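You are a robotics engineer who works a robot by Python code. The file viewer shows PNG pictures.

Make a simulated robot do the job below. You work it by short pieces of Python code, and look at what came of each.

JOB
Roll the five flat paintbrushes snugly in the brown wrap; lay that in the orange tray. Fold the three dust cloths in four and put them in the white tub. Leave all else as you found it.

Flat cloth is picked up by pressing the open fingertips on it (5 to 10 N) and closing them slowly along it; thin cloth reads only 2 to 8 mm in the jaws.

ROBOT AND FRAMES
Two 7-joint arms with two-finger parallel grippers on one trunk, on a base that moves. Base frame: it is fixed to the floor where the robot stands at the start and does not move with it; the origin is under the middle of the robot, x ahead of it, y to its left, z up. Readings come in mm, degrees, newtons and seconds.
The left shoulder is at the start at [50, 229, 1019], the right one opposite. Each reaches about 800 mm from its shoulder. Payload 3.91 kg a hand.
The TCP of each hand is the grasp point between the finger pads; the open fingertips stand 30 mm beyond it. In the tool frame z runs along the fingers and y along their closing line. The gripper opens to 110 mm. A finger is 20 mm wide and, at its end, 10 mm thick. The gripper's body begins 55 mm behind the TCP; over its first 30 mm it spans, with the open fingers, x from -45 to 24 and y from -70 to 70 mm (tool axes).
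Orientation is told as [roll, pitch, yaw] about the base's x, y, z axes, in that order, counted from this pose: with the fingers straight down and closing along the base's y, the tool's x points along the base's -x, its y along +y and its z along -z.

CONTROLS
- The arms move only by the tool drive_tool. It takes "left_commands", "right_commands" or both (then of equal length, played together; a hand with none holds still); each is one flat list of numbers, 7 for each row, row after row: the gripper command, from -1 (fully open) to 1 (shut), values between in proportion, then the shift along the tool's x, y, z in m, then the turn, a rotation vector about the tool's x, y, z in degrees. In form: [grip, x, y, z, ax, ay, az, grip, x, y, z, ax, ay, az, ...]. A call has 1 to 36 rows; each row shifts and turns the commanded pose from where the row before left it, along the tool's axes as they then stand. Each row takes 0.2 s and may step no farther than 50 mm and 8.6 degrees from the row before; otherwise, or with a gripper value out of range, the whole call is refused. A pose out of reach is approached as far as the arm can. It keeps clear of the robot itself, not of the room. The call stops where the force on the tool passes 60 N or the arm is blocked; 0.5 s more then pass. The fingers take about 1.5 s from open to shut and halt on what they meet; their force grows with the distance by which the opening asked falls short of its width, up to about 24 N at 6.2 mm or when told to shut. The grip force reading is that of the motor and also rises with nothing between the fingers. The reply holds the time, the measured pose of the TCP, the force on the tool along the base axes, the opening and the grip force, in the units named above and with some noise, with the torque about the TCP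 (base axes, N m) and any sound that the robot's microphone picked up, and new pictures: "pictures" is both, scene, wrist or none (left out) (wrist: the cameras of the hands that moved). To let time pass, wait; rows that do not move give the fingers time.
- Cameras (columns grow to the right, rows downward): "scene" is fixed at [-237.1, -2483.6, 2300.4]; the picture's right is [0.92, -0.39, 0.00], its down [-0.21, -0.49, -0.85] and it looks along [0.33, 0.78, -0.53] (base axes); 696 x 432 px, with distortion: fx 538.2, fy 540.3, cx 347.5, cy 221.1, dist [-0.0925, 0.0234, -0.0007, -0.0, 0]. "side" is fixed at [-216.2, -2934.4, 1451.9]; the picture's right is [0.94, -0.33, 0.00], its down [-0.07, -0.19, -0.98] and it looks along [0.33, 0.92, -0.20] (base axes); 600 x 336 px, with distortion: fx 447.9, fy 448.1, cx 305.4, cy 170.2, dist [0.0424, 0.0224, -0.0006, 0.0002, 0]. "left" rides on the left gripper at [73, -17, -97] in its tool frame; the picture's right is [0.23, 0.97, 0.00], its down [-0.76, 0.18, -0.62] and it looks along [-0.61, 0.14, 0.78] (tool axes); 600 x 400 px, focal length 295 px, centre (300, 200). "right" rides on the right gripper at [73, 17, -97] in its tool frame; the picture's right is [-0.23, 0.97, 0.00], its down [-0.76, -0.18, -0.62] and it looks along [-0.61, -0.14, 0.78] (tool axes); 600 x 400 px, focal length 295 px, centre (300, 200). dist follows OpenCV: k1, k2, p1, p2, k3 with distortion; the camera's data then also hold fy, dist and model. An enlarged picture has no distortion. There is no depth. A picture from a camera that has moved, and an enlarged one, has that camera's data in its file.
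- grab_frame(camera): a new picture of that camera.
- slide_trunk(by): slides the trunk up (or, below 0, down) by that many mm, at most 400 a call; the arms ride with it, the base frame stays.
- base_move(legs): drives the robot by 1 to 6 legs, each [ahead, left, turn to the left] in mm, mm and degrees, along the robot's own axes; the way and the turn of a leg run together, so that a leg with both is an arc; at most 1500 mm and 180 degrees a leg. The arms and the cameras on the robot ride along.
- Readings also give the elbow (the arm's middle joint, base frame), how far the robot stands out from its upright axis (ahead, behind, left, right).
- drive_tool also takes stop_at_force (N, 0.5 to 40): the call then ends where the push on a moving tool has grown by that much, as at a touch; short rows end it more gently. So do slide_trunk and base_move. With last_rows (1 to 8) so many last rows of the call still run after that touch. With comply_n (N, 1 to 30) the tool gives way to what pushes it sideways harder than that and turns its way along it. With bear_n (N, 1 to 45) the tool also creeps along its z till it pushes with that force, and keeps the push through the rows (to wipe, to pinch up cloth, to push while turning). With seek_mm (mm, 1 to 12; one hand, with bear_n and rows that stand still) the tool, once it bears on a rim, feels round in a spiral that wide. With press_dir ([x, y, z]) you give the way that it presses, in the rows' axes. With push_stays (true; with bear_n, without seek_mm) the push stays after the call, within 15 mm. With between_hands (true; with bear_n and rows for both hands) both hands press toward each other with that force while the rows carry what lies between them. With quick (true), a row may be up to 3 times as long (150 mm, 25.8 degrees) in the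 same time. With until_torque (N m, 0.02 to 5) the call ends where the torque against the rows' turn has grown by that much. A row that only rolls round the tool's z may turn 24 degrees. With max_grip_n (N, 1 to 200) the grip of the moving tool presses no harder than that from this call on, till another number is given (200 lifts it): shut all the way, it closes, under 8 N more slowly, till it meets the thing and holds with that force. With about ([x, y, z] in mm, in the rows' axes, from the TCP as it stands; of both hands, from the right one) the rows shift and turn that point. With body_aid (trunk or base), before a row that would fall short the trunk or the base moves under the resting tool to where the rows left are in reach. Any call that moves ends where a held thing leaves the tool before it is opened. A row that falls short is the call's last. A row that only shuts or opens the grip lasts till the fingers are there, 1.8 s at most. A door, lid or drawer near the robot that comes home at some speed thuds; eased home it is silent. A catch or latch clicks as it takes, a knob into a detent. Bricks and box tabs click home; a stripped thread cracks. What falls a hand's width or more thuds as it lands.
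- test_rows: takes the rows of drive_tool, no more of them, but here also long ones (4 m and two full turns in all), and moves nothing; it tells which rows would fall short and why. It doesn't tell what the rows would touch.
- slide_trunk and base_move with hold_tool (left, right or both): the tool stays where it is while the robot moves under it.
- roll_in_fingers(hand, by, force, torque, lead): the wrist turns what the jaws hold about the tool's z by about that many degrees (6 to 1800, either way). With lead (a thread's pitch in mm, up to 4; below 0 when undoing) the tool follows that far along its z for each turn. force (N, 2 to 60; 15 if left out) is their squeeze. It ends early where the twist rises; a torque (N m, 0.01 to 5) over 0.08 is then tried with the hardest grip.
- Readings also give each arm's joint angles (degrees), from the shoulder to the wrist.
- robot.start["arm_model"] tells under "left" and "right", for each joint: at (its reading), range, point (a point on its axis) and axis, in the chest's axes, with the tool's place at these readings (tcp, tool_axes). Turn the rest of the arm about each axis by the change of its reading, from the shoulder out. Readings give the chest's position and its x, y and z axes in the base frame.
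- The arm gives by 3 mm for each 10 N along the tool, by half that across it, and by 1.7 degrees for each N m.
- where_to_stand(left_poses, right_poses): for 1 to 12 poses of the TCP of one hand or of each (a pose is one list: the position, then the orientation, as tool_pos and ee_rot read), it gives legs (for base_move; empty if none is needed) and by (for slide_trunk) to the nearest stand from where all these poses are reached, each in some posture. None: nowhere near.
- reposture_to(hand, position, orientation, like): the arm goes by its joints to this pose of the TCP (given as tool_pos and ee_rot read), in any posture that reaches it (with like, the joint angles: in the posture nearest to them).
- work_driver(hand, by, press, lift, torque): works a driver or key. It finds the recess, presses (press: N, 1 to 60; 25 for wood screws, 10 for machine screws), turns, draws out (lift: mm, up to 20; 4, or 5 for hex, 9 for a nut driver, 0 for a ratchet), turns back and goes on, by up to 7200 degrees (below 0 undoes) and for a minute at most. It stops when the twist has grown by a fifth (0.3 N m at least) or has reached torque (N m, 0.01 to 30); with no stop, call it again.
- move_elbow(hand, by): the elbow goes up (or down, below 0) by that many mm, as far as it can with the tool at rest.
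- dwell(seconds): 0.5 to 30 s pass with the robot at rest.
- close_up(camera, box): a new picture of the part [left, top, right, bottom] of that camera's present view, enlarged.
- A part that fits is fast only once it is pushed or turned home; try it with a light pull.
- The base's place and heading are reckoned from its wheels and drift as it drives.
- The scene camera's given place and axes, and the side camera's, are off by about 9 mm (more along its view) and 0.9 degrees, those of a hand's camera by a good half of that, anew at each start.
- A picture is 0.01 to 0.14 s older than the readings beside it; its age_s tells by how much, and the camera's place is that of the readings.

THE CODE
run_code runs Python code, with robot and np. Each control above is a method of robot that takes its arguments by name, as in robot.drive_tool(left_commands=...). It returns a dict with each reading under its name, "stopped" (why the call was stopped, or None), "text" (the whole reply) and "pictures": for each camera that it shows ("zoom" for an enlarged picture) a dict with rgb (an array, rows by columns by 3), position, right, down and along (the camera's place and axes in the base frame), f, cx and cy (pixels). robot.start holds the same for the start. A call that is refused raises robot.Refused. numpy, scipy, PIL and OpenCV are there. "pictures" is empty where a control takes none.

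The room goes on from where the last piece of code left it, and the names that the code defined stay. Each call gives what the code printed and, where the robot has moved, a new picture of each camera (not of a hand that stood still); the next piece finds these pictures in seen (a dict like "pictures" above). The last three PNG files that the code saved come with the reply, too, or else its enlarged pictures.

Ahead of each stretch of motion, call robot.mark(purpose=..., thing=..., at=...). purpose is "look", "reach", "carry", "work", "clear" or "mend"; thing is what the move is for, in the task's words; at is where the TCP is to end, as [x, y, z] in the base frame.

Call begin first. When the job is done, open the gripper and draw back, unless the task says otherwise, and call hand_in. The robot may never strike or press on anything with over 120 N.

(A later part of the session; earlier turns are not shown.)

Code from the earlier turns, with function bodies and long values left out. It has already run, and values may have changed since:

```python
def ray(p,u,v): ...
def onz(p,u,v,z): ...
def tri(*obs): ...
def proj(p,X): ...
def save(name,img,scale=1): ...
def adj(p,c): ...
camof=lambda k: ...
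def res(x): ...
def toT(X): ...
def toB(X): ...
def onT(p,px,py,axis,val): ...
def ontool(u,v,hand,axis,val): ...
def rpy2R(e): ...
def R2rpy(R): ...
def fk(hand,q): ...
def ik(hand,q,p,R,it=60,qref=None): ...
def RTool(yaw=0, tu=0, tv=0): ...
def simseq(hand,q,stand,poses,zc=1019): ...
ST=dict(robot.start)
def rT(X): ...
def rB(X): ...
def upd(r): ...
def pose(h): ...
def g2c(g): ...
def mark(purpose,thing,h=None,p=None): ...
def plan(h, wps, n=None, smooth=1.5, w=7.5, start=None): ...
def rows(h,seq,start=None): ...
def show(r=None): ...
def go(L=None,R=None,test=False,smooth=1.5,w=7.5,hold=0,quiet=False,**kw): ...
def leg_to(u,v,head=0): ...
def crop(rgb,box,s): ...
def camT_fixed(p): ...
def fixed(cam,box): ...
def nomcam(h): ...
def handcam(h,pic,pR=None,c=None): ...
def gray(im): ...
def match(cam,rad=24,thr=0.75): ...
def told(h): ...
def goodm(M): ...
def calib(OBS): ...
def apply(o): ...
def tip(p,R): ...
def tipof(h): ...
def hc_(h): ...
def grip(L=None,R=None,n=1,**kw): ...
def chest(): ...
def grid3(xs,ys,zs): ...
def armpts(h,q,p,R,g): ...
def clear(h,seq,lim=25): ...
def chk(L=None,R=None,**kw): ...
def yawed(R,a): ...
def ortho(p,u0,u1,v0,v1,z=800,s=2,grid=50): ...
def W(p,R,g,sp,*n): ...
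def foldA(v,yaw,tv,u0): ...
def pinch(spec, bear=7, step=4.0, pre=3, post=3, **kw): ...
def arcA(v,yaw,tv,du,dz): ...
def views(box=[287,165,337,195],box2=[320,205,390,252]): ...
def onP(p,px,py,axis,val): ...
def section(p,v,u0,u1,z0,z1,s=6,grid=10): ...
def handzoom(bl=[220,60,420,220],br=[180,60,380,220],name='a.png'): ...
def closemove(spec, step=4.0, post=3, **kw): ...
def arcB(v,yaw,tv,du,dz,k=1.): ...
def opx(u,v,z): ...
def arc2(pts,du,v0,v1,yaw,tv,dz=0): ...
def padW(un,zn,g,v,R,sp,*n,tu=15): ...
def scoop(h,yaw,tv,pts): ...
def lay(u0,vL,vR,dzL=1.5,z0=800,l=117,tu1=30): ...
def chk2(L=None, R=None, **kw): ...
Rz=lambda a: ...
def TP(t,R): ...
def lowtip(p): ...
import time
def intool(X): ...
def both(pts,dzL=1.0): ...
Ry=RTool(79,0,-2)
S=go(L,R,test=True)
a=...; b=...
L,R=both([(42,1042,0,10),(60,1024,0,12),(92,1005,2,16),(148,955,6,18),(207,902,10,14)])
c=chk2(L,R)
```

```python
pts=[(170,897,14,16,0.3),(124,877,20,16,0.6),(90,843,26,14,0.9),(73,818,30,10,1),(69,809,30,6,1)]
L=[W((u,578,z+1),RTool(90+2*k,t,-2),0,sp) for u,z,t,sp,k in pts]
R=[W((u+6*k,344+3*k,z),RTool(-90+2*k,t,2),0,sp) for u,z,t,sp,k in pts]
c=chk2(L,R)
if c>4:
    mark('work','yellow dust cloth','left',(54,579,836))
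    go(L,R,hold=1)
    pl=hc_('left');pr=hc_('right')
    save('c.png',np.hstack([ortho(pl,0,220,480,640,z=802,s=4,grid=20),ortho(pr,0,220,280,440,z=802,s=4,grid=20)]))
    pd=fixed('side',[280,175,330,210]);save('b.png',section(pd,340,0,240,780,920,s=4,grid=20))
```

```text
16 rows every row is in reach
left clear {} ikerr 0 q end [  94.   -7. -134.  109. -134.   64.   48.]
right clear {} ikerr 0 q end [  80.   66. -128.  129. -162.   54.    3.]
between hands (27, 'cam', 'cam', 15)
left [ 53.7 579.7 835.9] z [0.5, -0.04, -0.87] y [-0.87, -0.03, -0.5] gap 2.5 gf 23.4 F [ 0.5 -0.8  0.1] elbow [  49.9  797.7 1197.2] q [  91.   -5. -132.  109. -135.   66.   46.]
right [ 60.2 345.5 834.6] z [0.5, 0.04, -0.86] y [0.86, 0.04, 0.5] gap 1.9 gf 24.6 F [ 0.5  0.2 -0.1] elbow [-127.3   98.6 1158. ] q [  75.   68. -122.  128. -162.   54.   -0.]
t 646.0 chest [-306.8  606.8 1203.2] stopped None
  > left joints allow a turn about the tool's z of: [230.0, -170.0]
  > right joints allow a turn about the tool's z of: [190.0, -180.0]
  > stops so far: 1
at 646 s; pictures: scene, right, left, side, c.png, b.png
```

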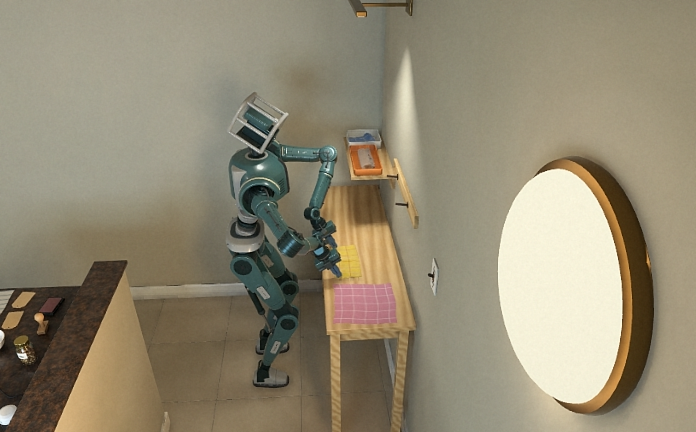

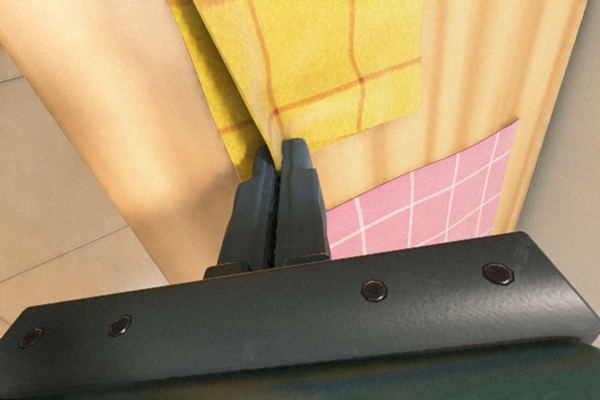

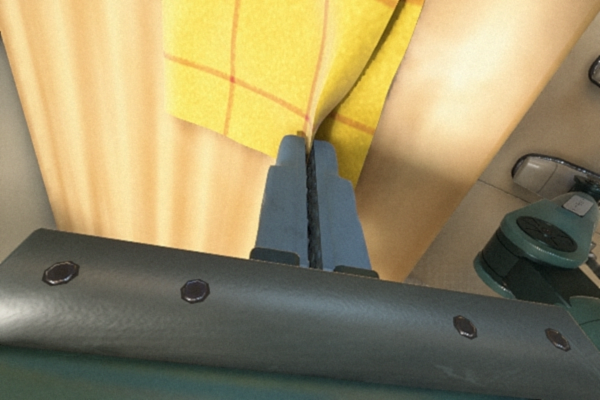

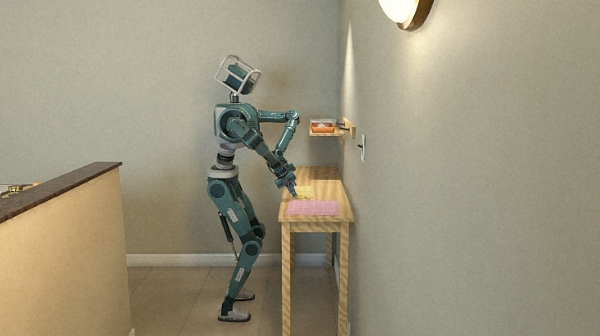

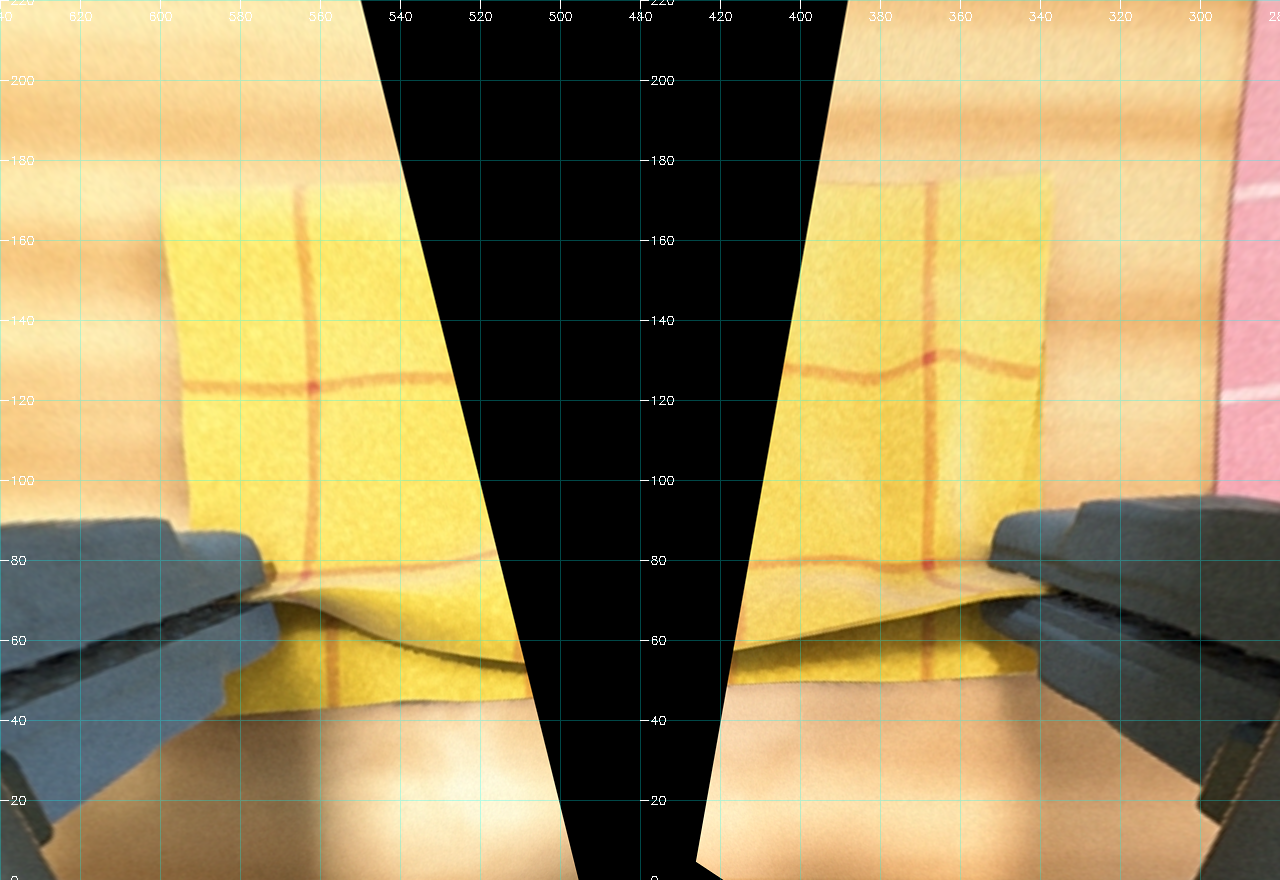

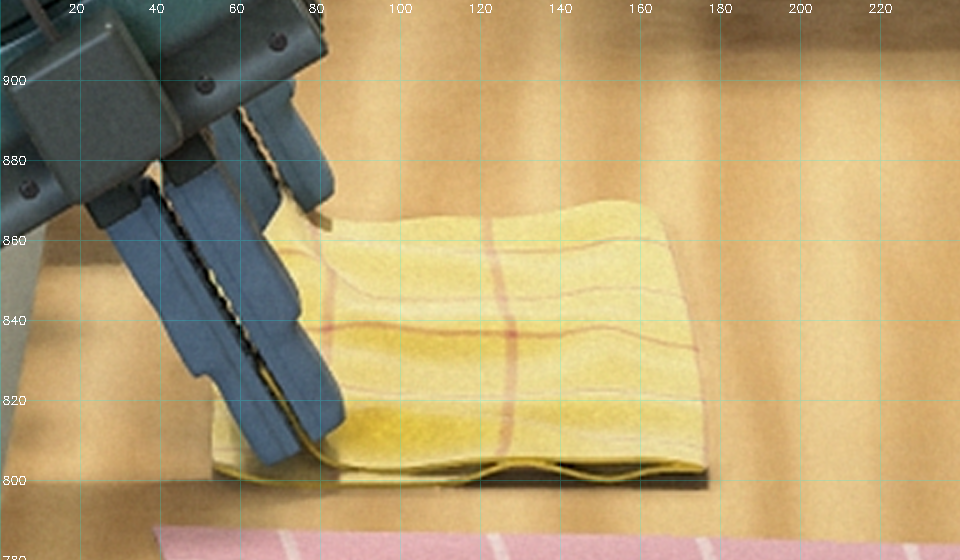

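```python
mark('clear','yellow dust cloth','left',(20,578,865))
RL_=RTool(92,30,-2);RR2=RTool(-88,30,2)
L=[W((68,578,814),RL_,16,8,2),W((47,577,814),RL_,20,9),W((36,576,840),RL_,22,14)]
R=[W((74,347,813),RR2,16,8,2),W((53,346,813),RR2,20,9),W((42,345,839),RR2,22,14)]
L2=[W((55,547,885),RTool(60,16,-1),36,26),W((102,492,872),RTool(15,3,0),58,24),W((116,474,835),RTool(2,0,0),62,18),W((116,474,808),RTool(2,0,0),62,10)]
R2=[W((30,300,880),RTool(-88,18,2),28,26),W((0,230,900),RTool(-90,6,2),31,26)]
if chk2(L,R,smooth=1.0)>4:
    go(L,R,smooth=1.0,quiet=True)
    if chk2(L2,R2)>4:
        mark('reach','yellow dust cloth','left',(116,474,832))
        go(L2,R2,hold=1)
        pl=hc_('left');save('c.png',ortho(pl,20,220,330,610,z=802,s=4,grid=20))
        ps=fixed('scene',[320,235,385,290]);save('a.png',ortho(ps,0,240,300,640,z=802,s=3,grid=20))
```

```text
8 rows every row is in reach
left clear {} ikerr 0 q end [  94.   -6. -129.  116. -132.   72.   50.]
right clear {} ikerr 0 q end [  72.   75. -117.  138. -162.   59.   -3.]
between hands (27, 'cam', 'cam', 7)
18 rows every row is in reach
left clear {} ikerr 0 q end [  83.  -17. -119.   60.  -82.   63. -102.]
right clear {} ikerr 0 q end [  88.   97. -107.  131. -104.   70.  -54.]
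between hands (20, 'cam', 'cam', 2)
left [116.1 474.2 837.7] z [-0.0, 0.0, -1.0] y [-0.04, 1.0, 0.0] gap 61.1 gf 0.1 F [ 0.7 -0.7  0. ] elbow [  31.3  736.9 1152.1] q [  82.  -16. -117.   60.  -84.   65. -102.]
right [ -3.6 228.9 929.5] z [0.11, 0.04, -0.99] y [0.99, 0.0, 0.11] gap 31.0 gf 0.1 F [ 0.3  0.5 -0.3] elbow [-271.2   68.  1199.9] q [  84.   97. -103.  131. -104.   69.  -54.]
t 652.1 chest [-306.9  606.8 1201.7] stopped None
  > left joints allow a turn about the tool's z of: [70.0, -280.0]
  > right joints allow a turn about the tool's z of: [220.0, -110.0]
  > stops so far: 1
at 652 s; pictures: scene, right, left, side, c.png, a.png
```

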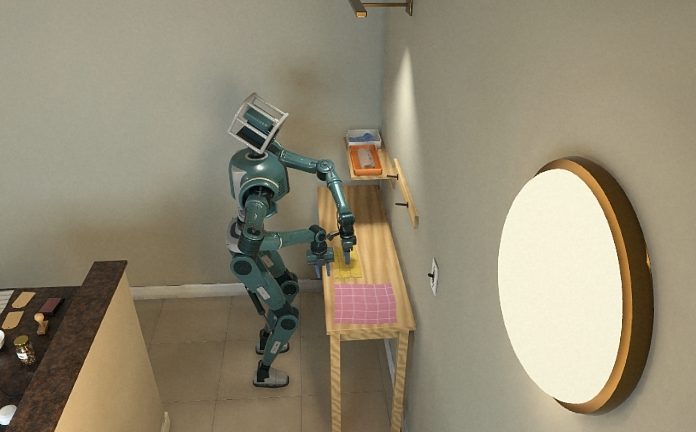

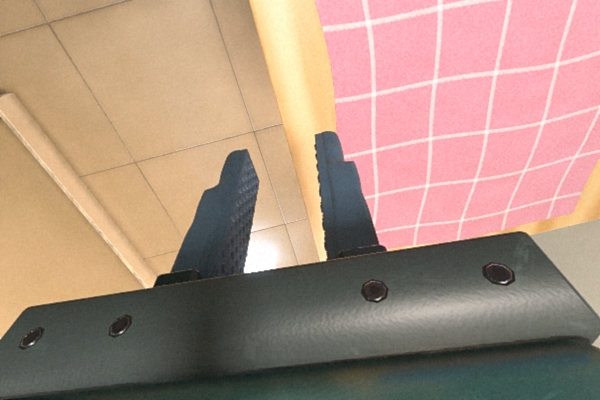

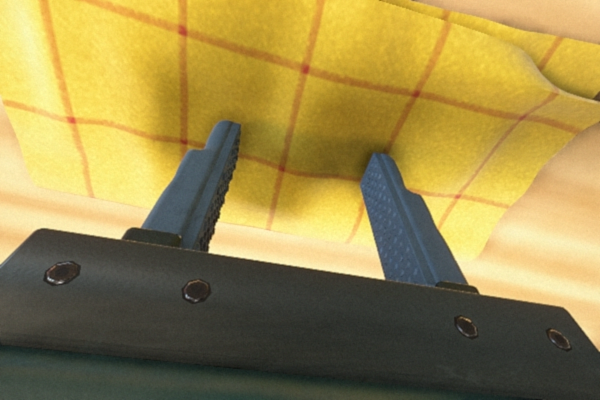

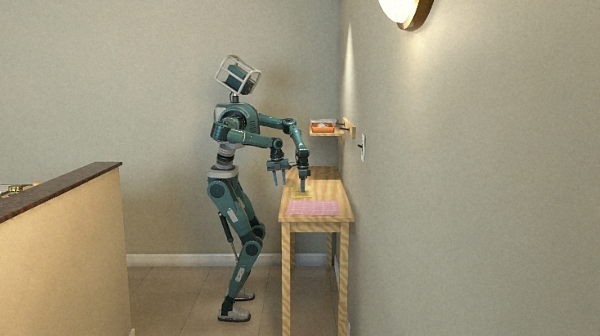

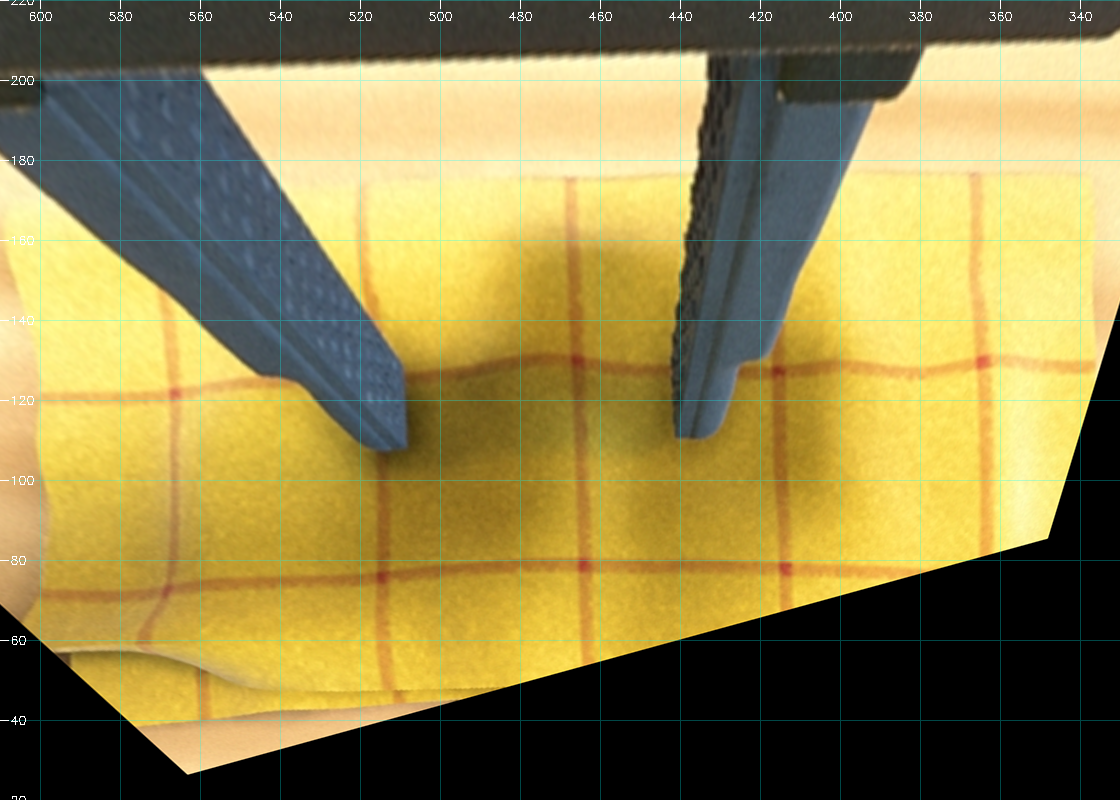

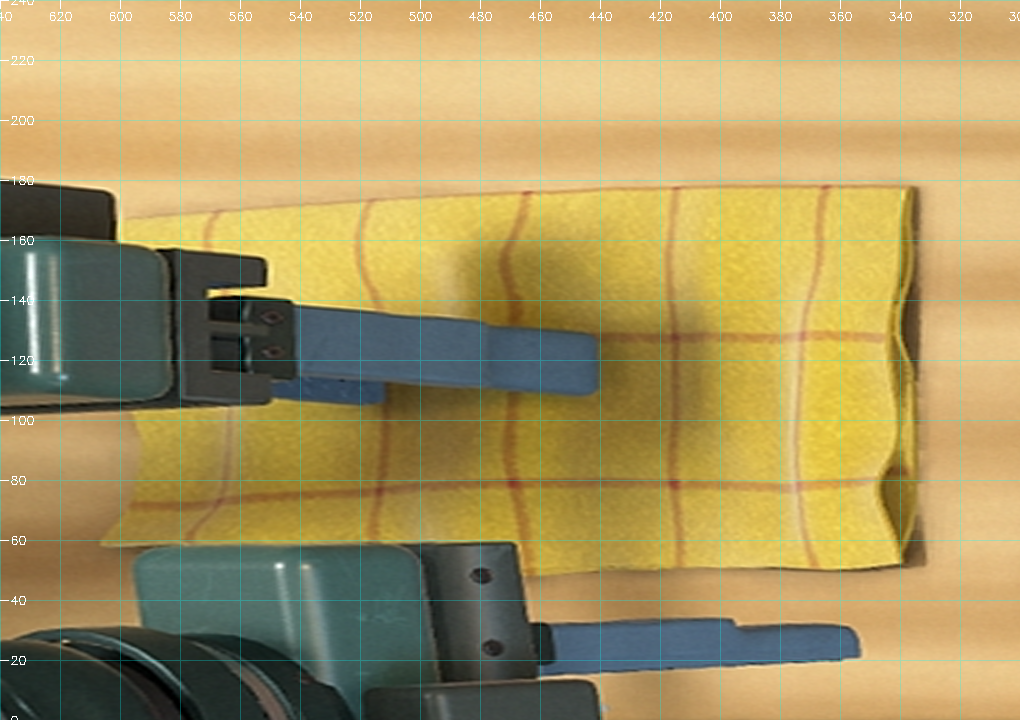

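```python
mark('work','yellow dust cloth','left',(116,474,831))
pinch({'left':None},bear=10,step=3.4,max_grip_n=200,pre=4,post=4)
pl=hc_('left');save('b.png',pl['rgb'],2)
ps=fixed('scene',[320,235,385,290]);save('a.png',ortho(ps,0,240,300,640,z=802,s=3,grid=20))
pd=fixed('side',[290,178,326,202]);save('c.png',pd['rgb'],2)
```

```text
left [116.5 474.2 831.3] z [0.01, 0.0, -1.0] y [-0.04, 1.0, 0.0] gap 6.8 gf 4.4 F [ 1.   0.4 10.3] elbow [  29.6  735.1 1147.9] q [  81.  -16. -117.   59.  -85.   64. -102.]
right [ -3.9 229.2 929.9] z [0.11, 0.04, -0.99] y [0.99, 0.0, 0.11] gap 31.0 gf 0.0 F [ 0.4  0.  -0.1] elbow [-271.2   68.  1199.9] q [  84.   97. -103.  131. -104.   69.  -54.]
t 662.2 chest [-307.7  607.  1201.9] stopped None
  > left joints allow a turn about the tool's z of: [70.0, -280.0]
  > stops so far: 1
left tip [116.6 474.2 801.3]
at 662 s; pictures: scene, left, side, b.png, a.png, c.png
```

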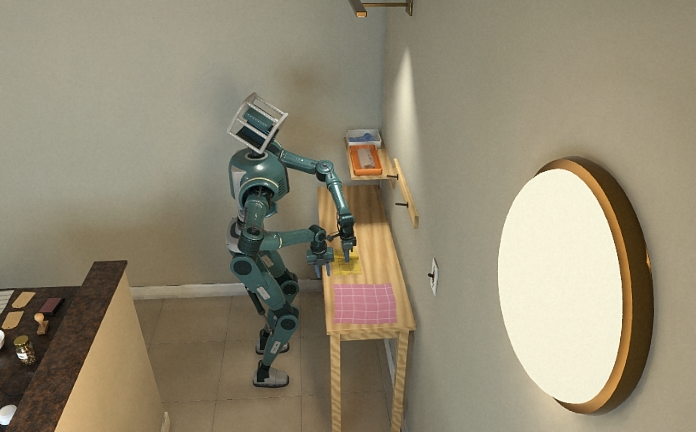

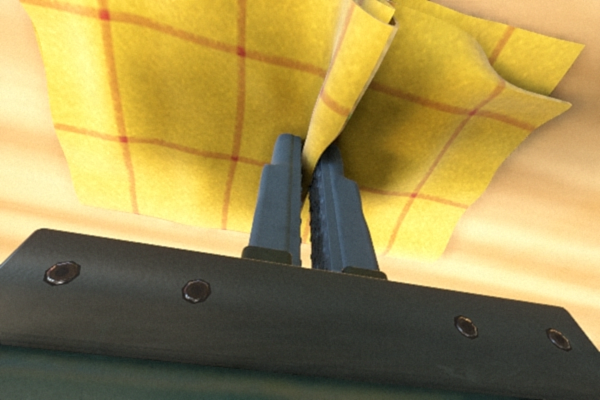

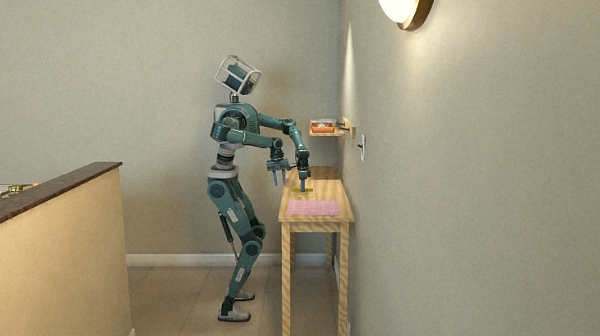

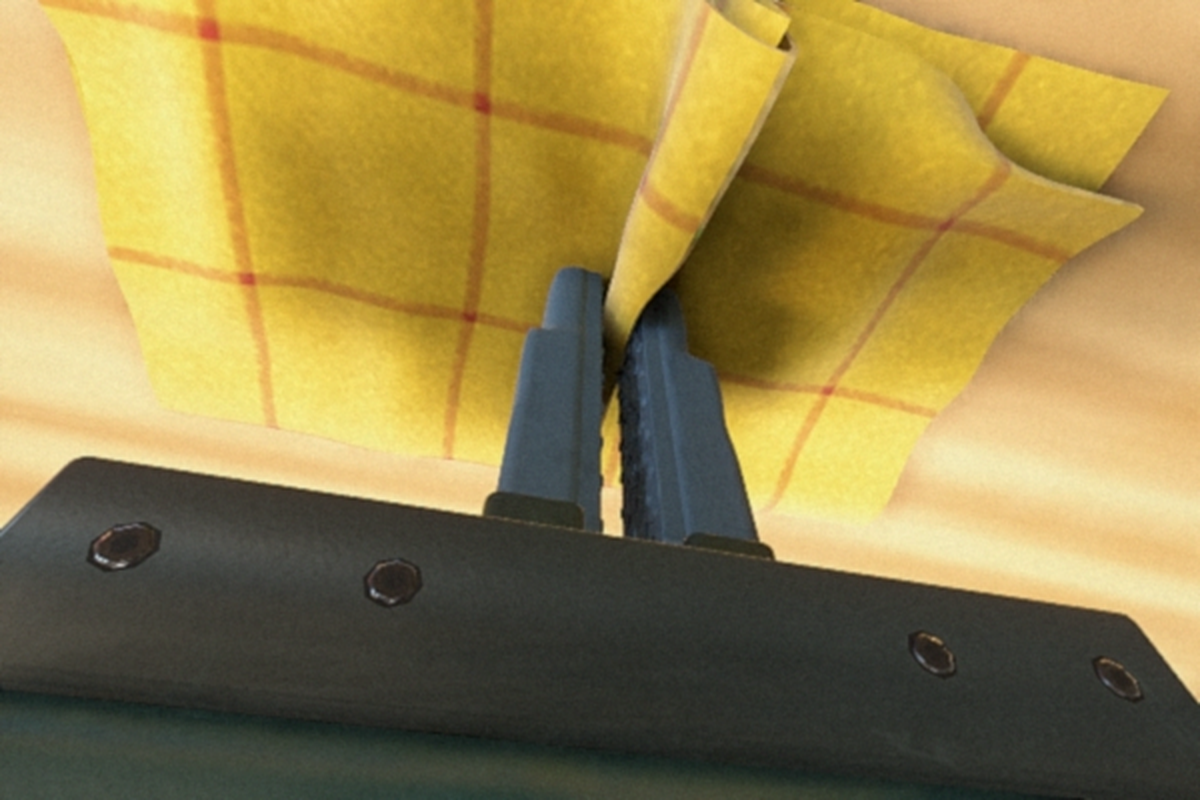

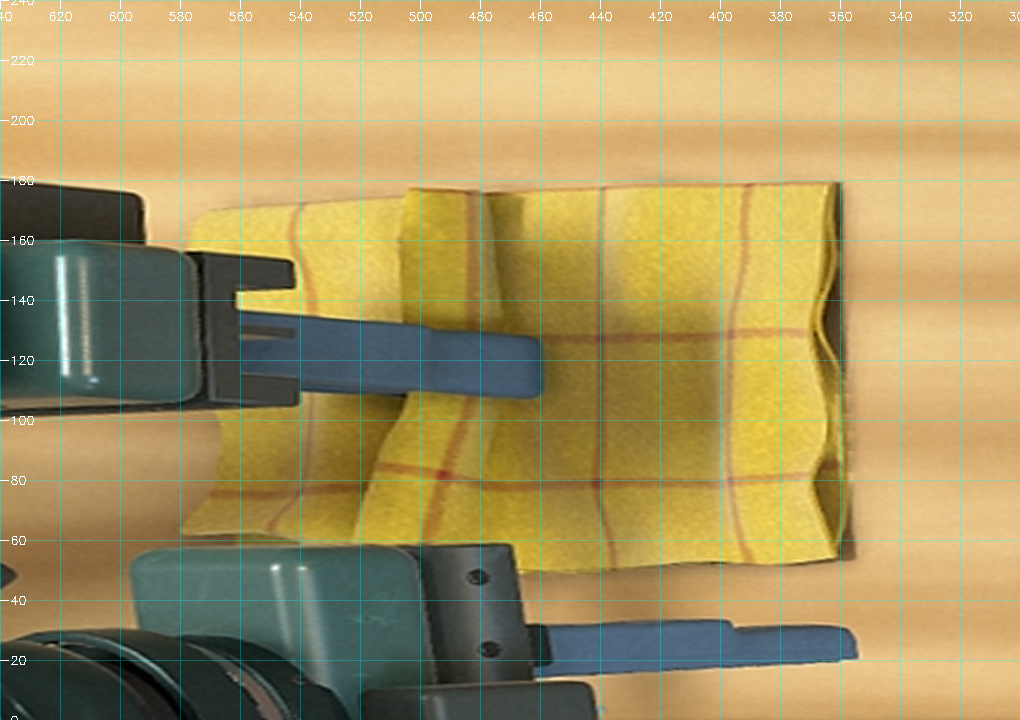

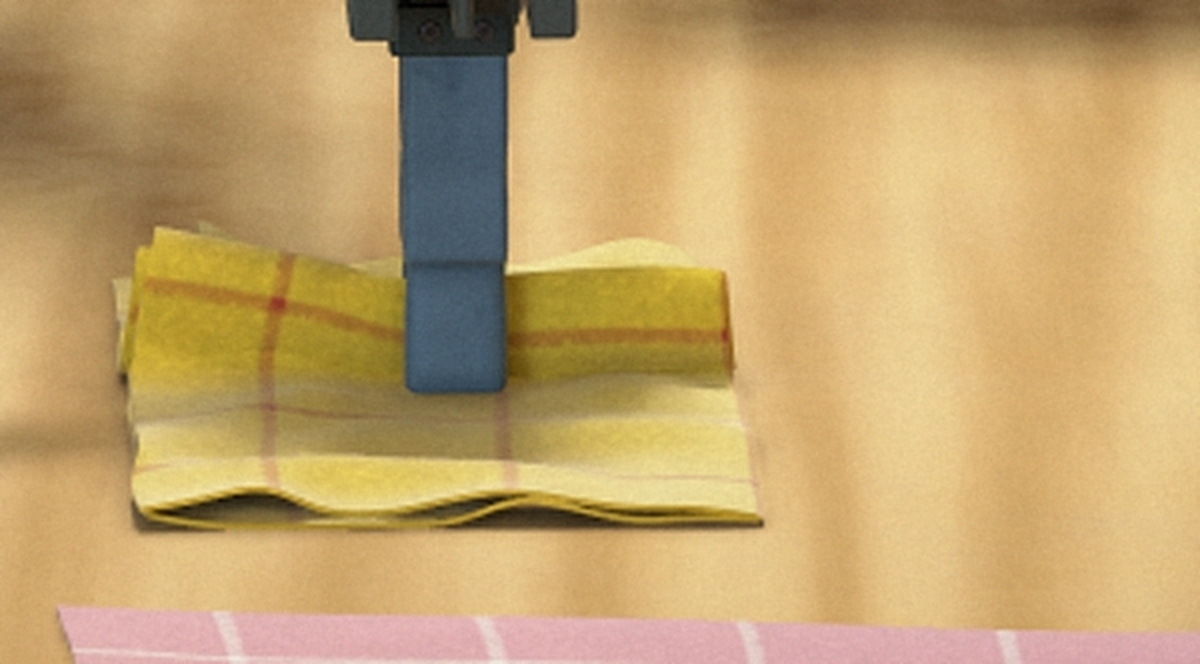

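```python
print(robot.dwell.__doc__ if hasattr(robot.dwell,'__doc__') else '')
t0=tipof('left');R_=RTool(2,0,0)
go([W(t0+[0,0,1.0],R_,0,2,2)],quiet=True,smooth=1.0);show()
grip(0,None,n=3,max_grip_n=21);show()
print(ST['text'] if 'text' in ST else '')
```

```text
None
left [116.7 474.5 831.3] z [-0.0, -0.01, -1.0] y [-0.03, 1.0, -0.01] gap 6.5 gf 3.5 F [1.1 0.3 8.3] elbow [  30.4  736.3 1147. ] q [  81.  -16. -117.   59.  -85.   64. -103.]
right [ -3.7 229.2 929.9] z [0.11, 0.04, -0.99] y [0.99, 0.0, 0.11] gap 31.0 gf 0.0 F [0.2 0.4 0. ] elbow [-271.2   68.  1199.9] q [  84.   97. -103.  131. -104.   69.  -54.]
t 662.9 chest [-307.4  607.  1201.9] stopped None
left [116.7 474.6 831.3] z [-0.01, -0.0, -1.0] y [-0.03, 1.0, -0.0] gap 4.3 gf 24.4 F [1.1 0.8 7.3] elbow [  30.4  736.3 1147. ] q [  81.  -16. -117.   59.  -84.   65. -103.]
right [ -3.7 229.2 929.7] z [0.11, 0.04, -0.99] y [0.99, 0.0, 0.11] gap 31.0 gf 0.1 F [ 0.2  0.6 -0.3] elbow [-271.2   68.  1199.9] q [  84.   97. -103.  131. -104.   69.  -54.]
t 663.8 chest [-307.3  606.9 1201.9] stopped None
time_s: 0.0
left_tool_pos: [448.6, 19.5, 996.4]
left_ee_rot: [0.1, -0.1, 0.4]
left_contact_force: [0.0, 0.0, 0.0]
left_wrist_torque: [0.0, 0.0, 0.0]
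left_finger_gap: 110.0
left_finger_force: 0.1
left_joint angles: [108.6, 15.0, -84.3, 83.9, -73.1, 102.1, -108.1]
left_elbow: [338.1, 289.9, 1118.1]
right_tool_pos: [430.1, -386.7, 946.9]
right_ee_rot: [-0.2, 0.1, -0.3]
right_contact_force: [0.0, 0.0, 0.0]
right_wrist_torque: [0.0, 0.0, 0.0]
right_finger_gap: 110.0
right_finger_force: 0.1
right_joint angles: [121.7, 69.0, -108.3, 98.6, -77.4, 99.9, -150.8]
right_elbow: [163.1, -512.0, 1082.0]
trunk travel left (down, up): [-239.0, 264.0]
robot x, y, heading: [-1.0, -0.4, -0.1]
stands out: [490.0, 300.0, 350.0, 580.0]
chest position: [0.0, -0.0, 1019.2]
chest axes: [[1.0, 0.0, 0.0], [0.0, 1.0, 0.0], [0.0, 0.0, 1.0]]
at 664 s; pictures: scene, side
```

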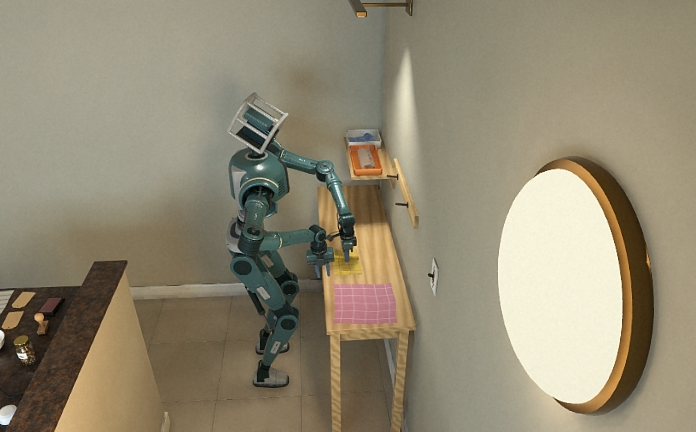

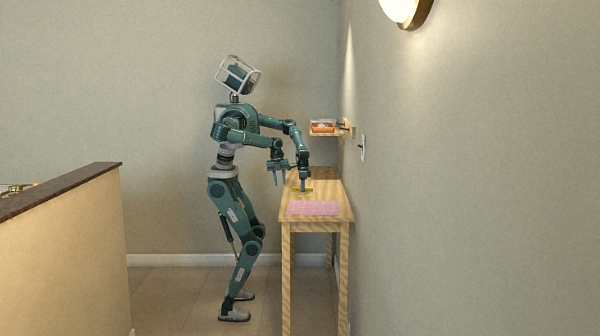

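```python
mark('work','yellow dust cloth','left',(112,480,990))
go([W((116.6,474.4,824),R_,0,8)],quiet=True);show()
if ST['left_finger_force']<15:
    grip(0,None,n=3,max_grip_n=20);show()
if ST['left_finger_force']>15 and ST['left_finger_gap']>3.0:
    go([W((112,480,960),RTool(4,0,0),0,24)],hold=1,quiet=True);show()
pd=fixed('side',[288,150,330,200]);ps=fixed('scene',[325,215,375,280])
save('a.png',np.hstack([section(pd,478,10,220,790,1000,s=3.6,grid=20),section(ps,478,10,220,790,1000,s=3.6,grid=20)]))
pl=hc_('left');save('b.png',pl['rgb'],2)
```

```text
left [115.7 473.5 850.8] z [-0.01, -0.0, -1.0] y [-0.03, 1.0, -0.0] gap 4.3 gf 24.1 F [ 0.6 -0.9 -0.2] elbow [  33.1  740.5 1160.1] q [  83.  -15. -116.   62.  -84.   66. -102.]
right [ -3.4 228.9 929.7] z [0.11, 0.04, -0.99] y [0.99, 0.0, 0.11] gap 31.0 gf 0.1 F [0.1 0.  0. ] elbow [-271.2   68.  1199.9] q [  84.   97. -103.  131. -104.   69.  -54.]
t 665.0 chest [-307.   607.  1201.9] stopped None
left [111.5 480.4 990.1] z [0.01, 0.0, -1.0] y [-0.08, 1.0, 0.0] gap 4.3 gf 23.9 F [ 0.6 -0.5 -0.5] elbow [  41.6  768.5 1244. ] q [  99.   -9. -105.   74.  -77.   77.  -95.]
right [ -3.5 228.9 929.5] z [0.11, 0.04, -0.99] y [0.99, 0.0, 0.11] gap 31.0 gf 0.0 F [ 0.1  0.3 -0.3] elbow [-271.2   68.  1199.9] q [  84.   97. -103.  131. -104.   69.  -54.]
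t 667.0 chest [-307.1  607.  1201.9] stopped None
at 668 s; pictures: scene, left, side, a.png, b.png
```

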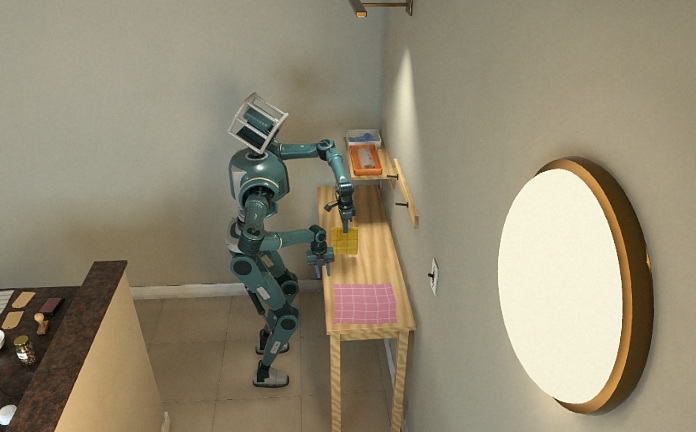

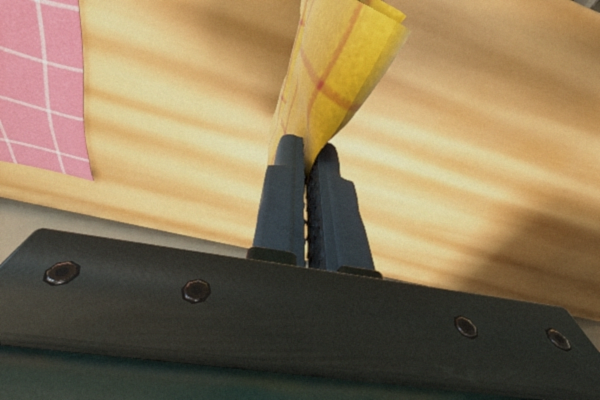

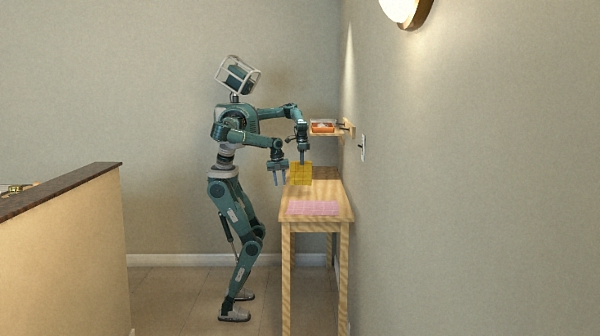

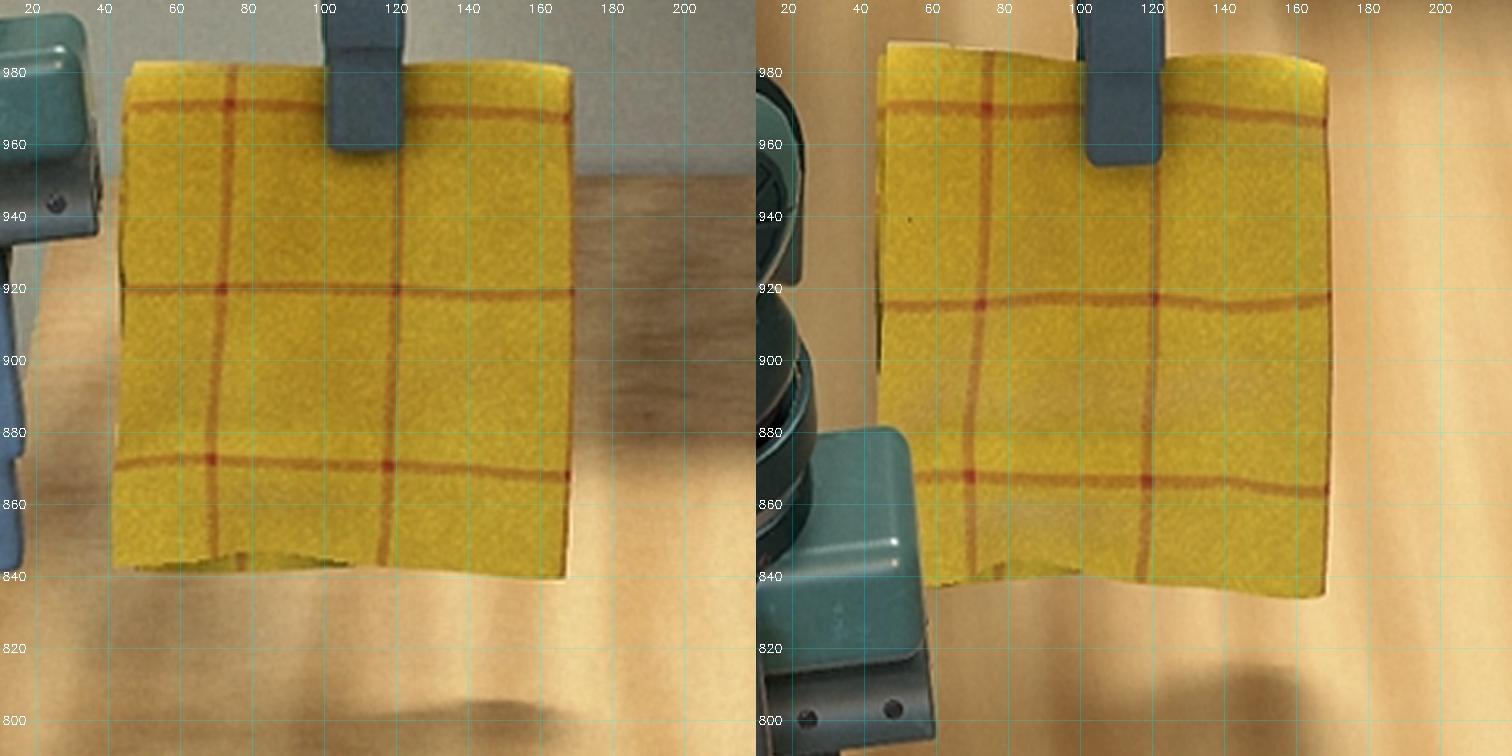

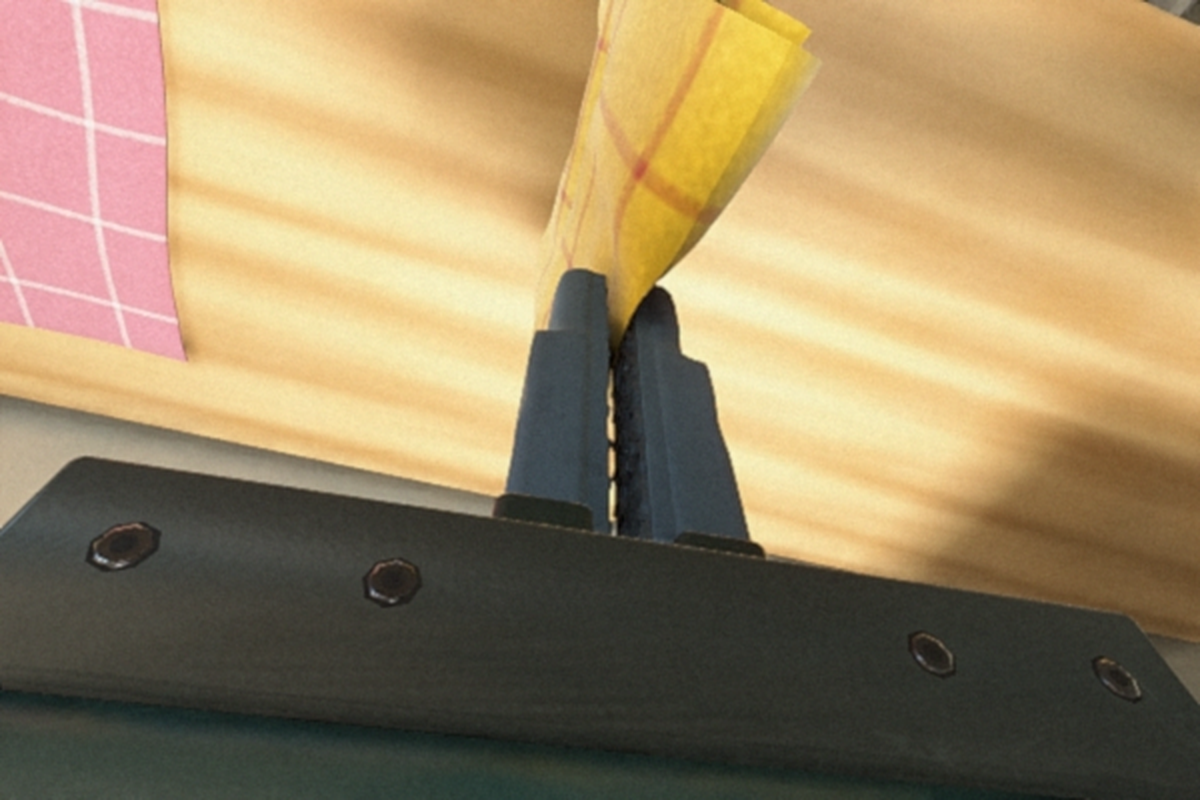

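```python
L=[W((70,640,1110),RTool(35,0,0),0,40),W((55,790,1220),RTool(60,0,0),0,40),W((72,1000,1262),RTool(85,2,0),0,40),W((122,1152,1242),RTool(90,3,0),0,24)]
c=chk2(L)
comb=[W((u,1154,z),RTool(90,t,0),0,sp) for u,z,t,sp in [(150,1220,4,16),(192,1190,6,16),(228,1165,9,16),(265,1148,13,14),(303,1140,17,10)]]
if c>10:
    mark('carry','yellow dust cloth','left',(120,1152,1272))
    go(L,hold=2)
    ps=fixed('scene',[320,95,385,160]);pd=fixed('side',[285,90,340,145])
    a=section(pd,1100,20,360,1070,1330,s=2.5,grid=20);b=section(ps,1100,20,360,1070,1330,s=2.5,grid=20)
    save('a.png',np.hstack([a,b]))
    pl=hc_('left');save('b.png',pl['rgb'],2)
    chk2(comb)
```

```text
24 rows every row is in reach
left clear {} ikerr 0 q end [ 141.   62. -119.   58.  -79.  114.  -97.]
left [ 121.9 1152.2 1271.9] z [0.05, 0.0, -1.0] y [-1.0, 0.0, -0.05] gap 4.3 gf 24.4 F [ 0.5 -0.7 -0.1] elbow [-151.2 1099.3 1327. ] q [ 142.   61. -122.   58.  -78.  113.  -98.]
right [ -3.5 229.  929.6] z [0.11, 0.04, -0.99] y [0.99, 0.0, 0.11] gap 31.0 gf 0.1 F [ 0.1 -0.1  0. ] elbow [-271.2   68.  1199.9] q [  84.   97. -103.  131. -104.   69.  -54.]
t 674.9 chest [-307.1  607.  1202. ] stopped None
  > left joints allow a turn about the tool's z of: [70.0, -270.0]
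  > stops so far: 1
16 rows every row is in reach
left clear {} ikerr 0 q end [ 109.   38. -111.   14.  -71.   87. -115.]
at 675 s; pictures: scene, left, side, a.png, b.png
```

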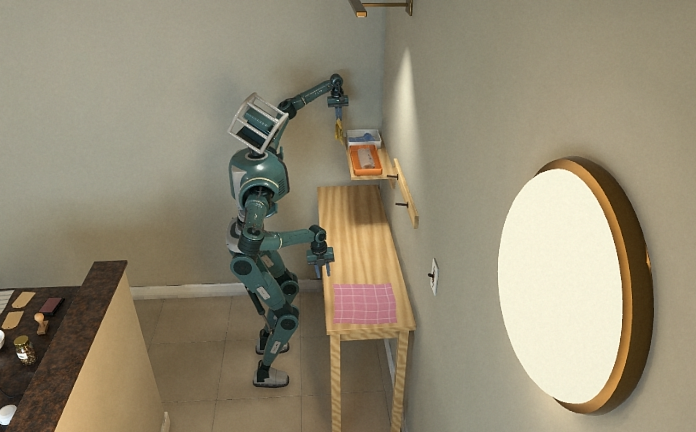

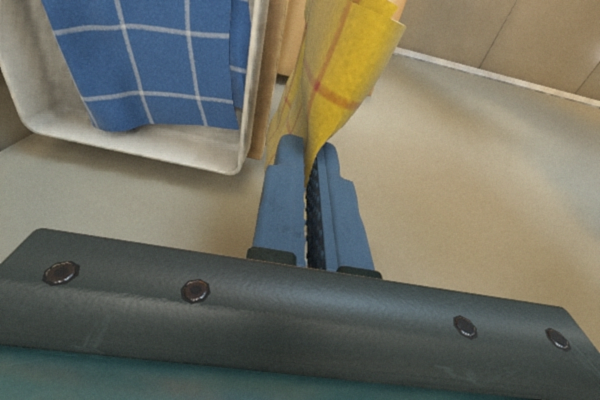

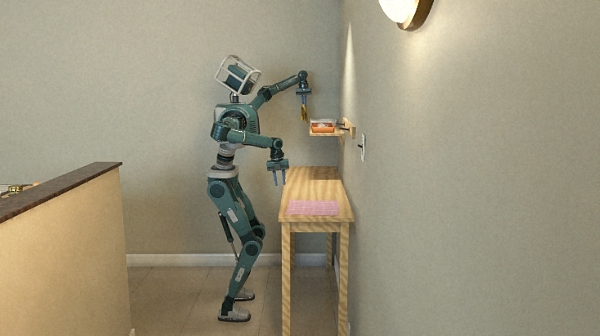

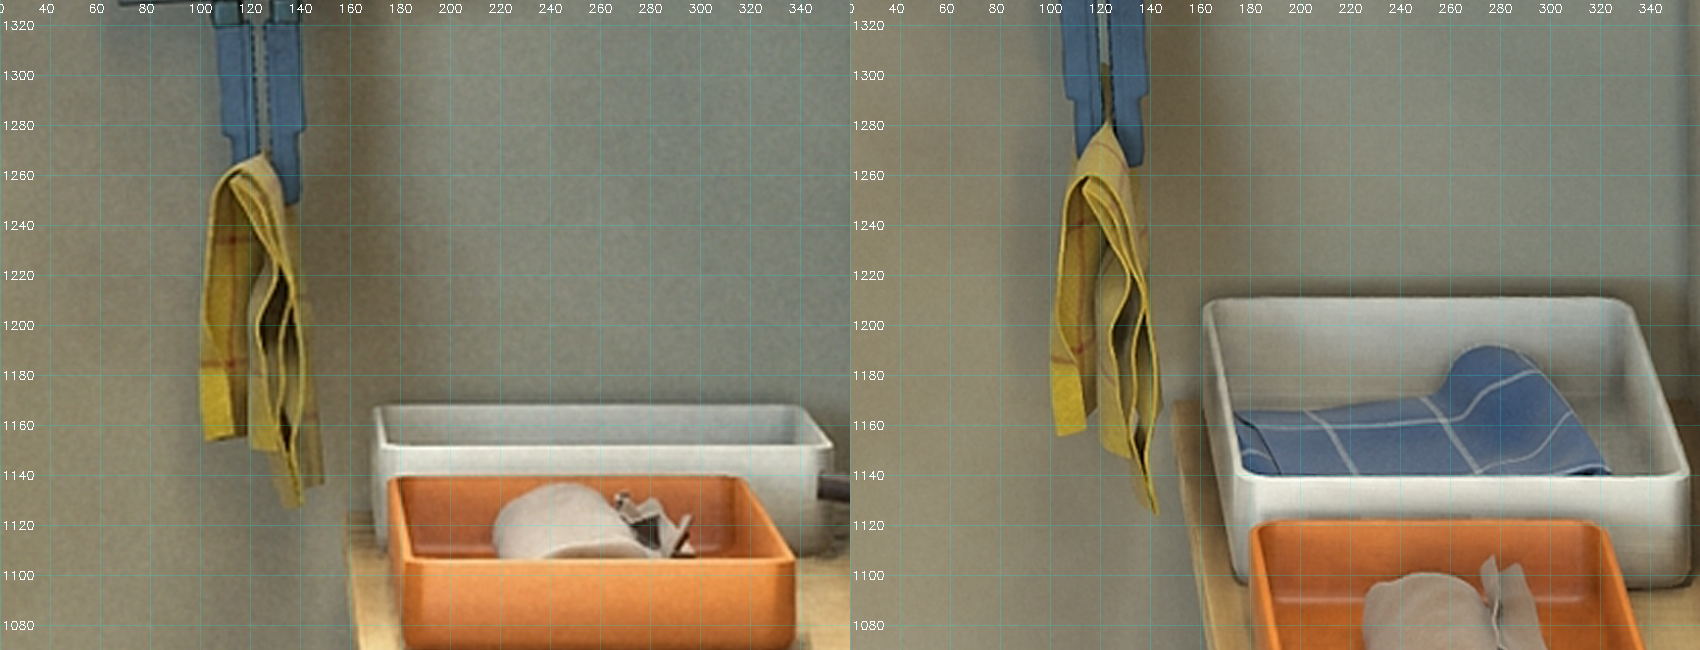

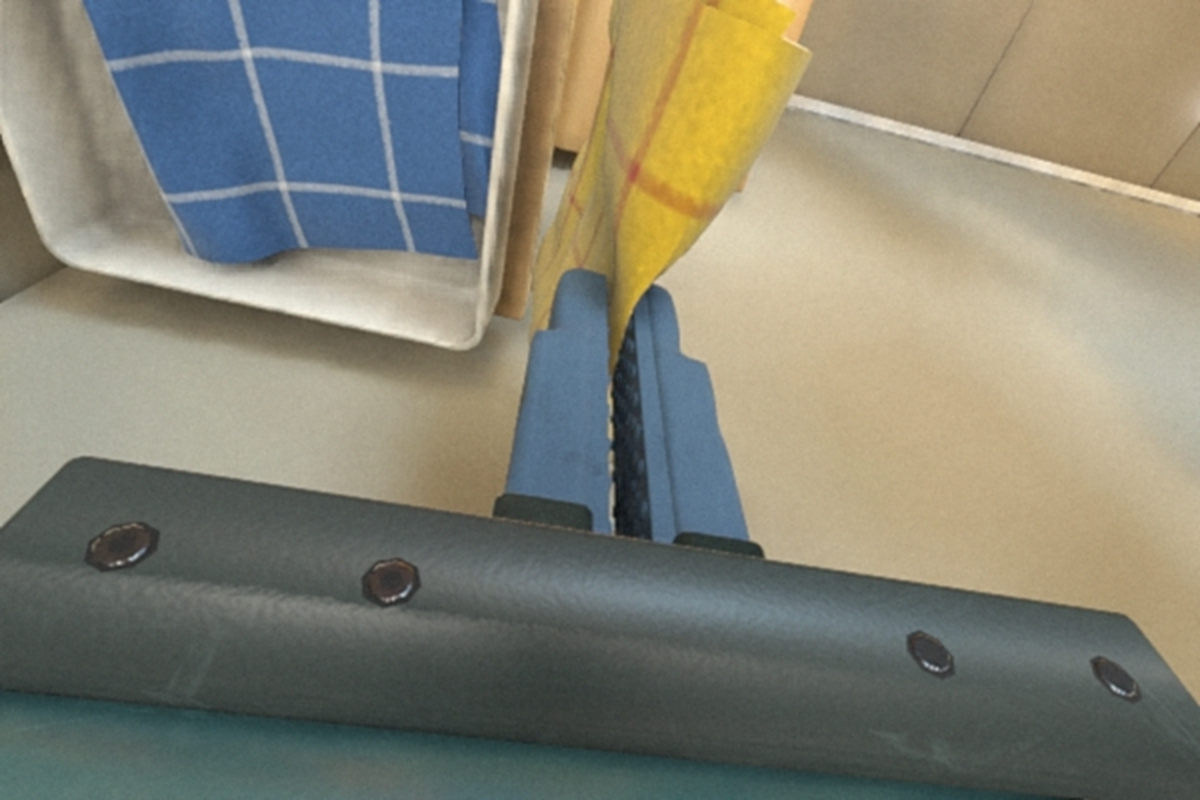

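```python
comb=[W((u,1153,z),RTool(90,t,0),0,sp) for u,z,t,sp in [(150,1220,4,16),(192,1190,6,16),(230,1159,9,16),(265,1142,12,14),(297,1138,15,9)]]
if chk2(comb)>8:
    mark('carry','yellow dust cloth','left',(289,1153,1167))
    go(comb,hold=1)
    pl=hc_('left');save('c.png',ortho(pl,150,360,1040,1250,z=1124,s=4,grid=20))
    ps=fixed('scene',[335,95,395,155]);pd=fixed('side',[295,92,345,138])
    a=section(pd,1100,120,390,1080,1280,s=3,grid=20);b=section(ps,1100,120,390,1080,1280,s=3,grid=20)
    save('a.png',np.hstack([a,b]))
```

```text
16 rows every row is in reach
left clear {} ikerr 0 q end [ 109.   36. -111.   11.  -71.   89. -116.]
left [ 289.7 1151.2 1166.9] z [0.26, 0.0, -0.97] y [-0.97, 0.0, -0.26] gap 4.3 gf 24.2 F [ 0.3 -0.8  0. ] elbow [ -15.3 1012.4 1281.1] q [ 110.   38. -116.   14.  -67.   88. -115.]
right [ -3.5 229.  929.5] z [0.11, 0.04, -0.99] y [0.99, 0.0, 0.11] gap 31.0 gf 0.0 F [0.4 0.1 0.4] elbow [-271.2   68.  1199.9] q [  84.   97. -103.  131. -104.   69.  -54.]
t 679.0 chest [-307.1  607.  1202.2] stopped None
  > left joints allow a turn about the tool's z of: [50.0, -290.0]
  > stops so far: 1
at 679 s; pictures: scene, left, side, c.png, a.png
```

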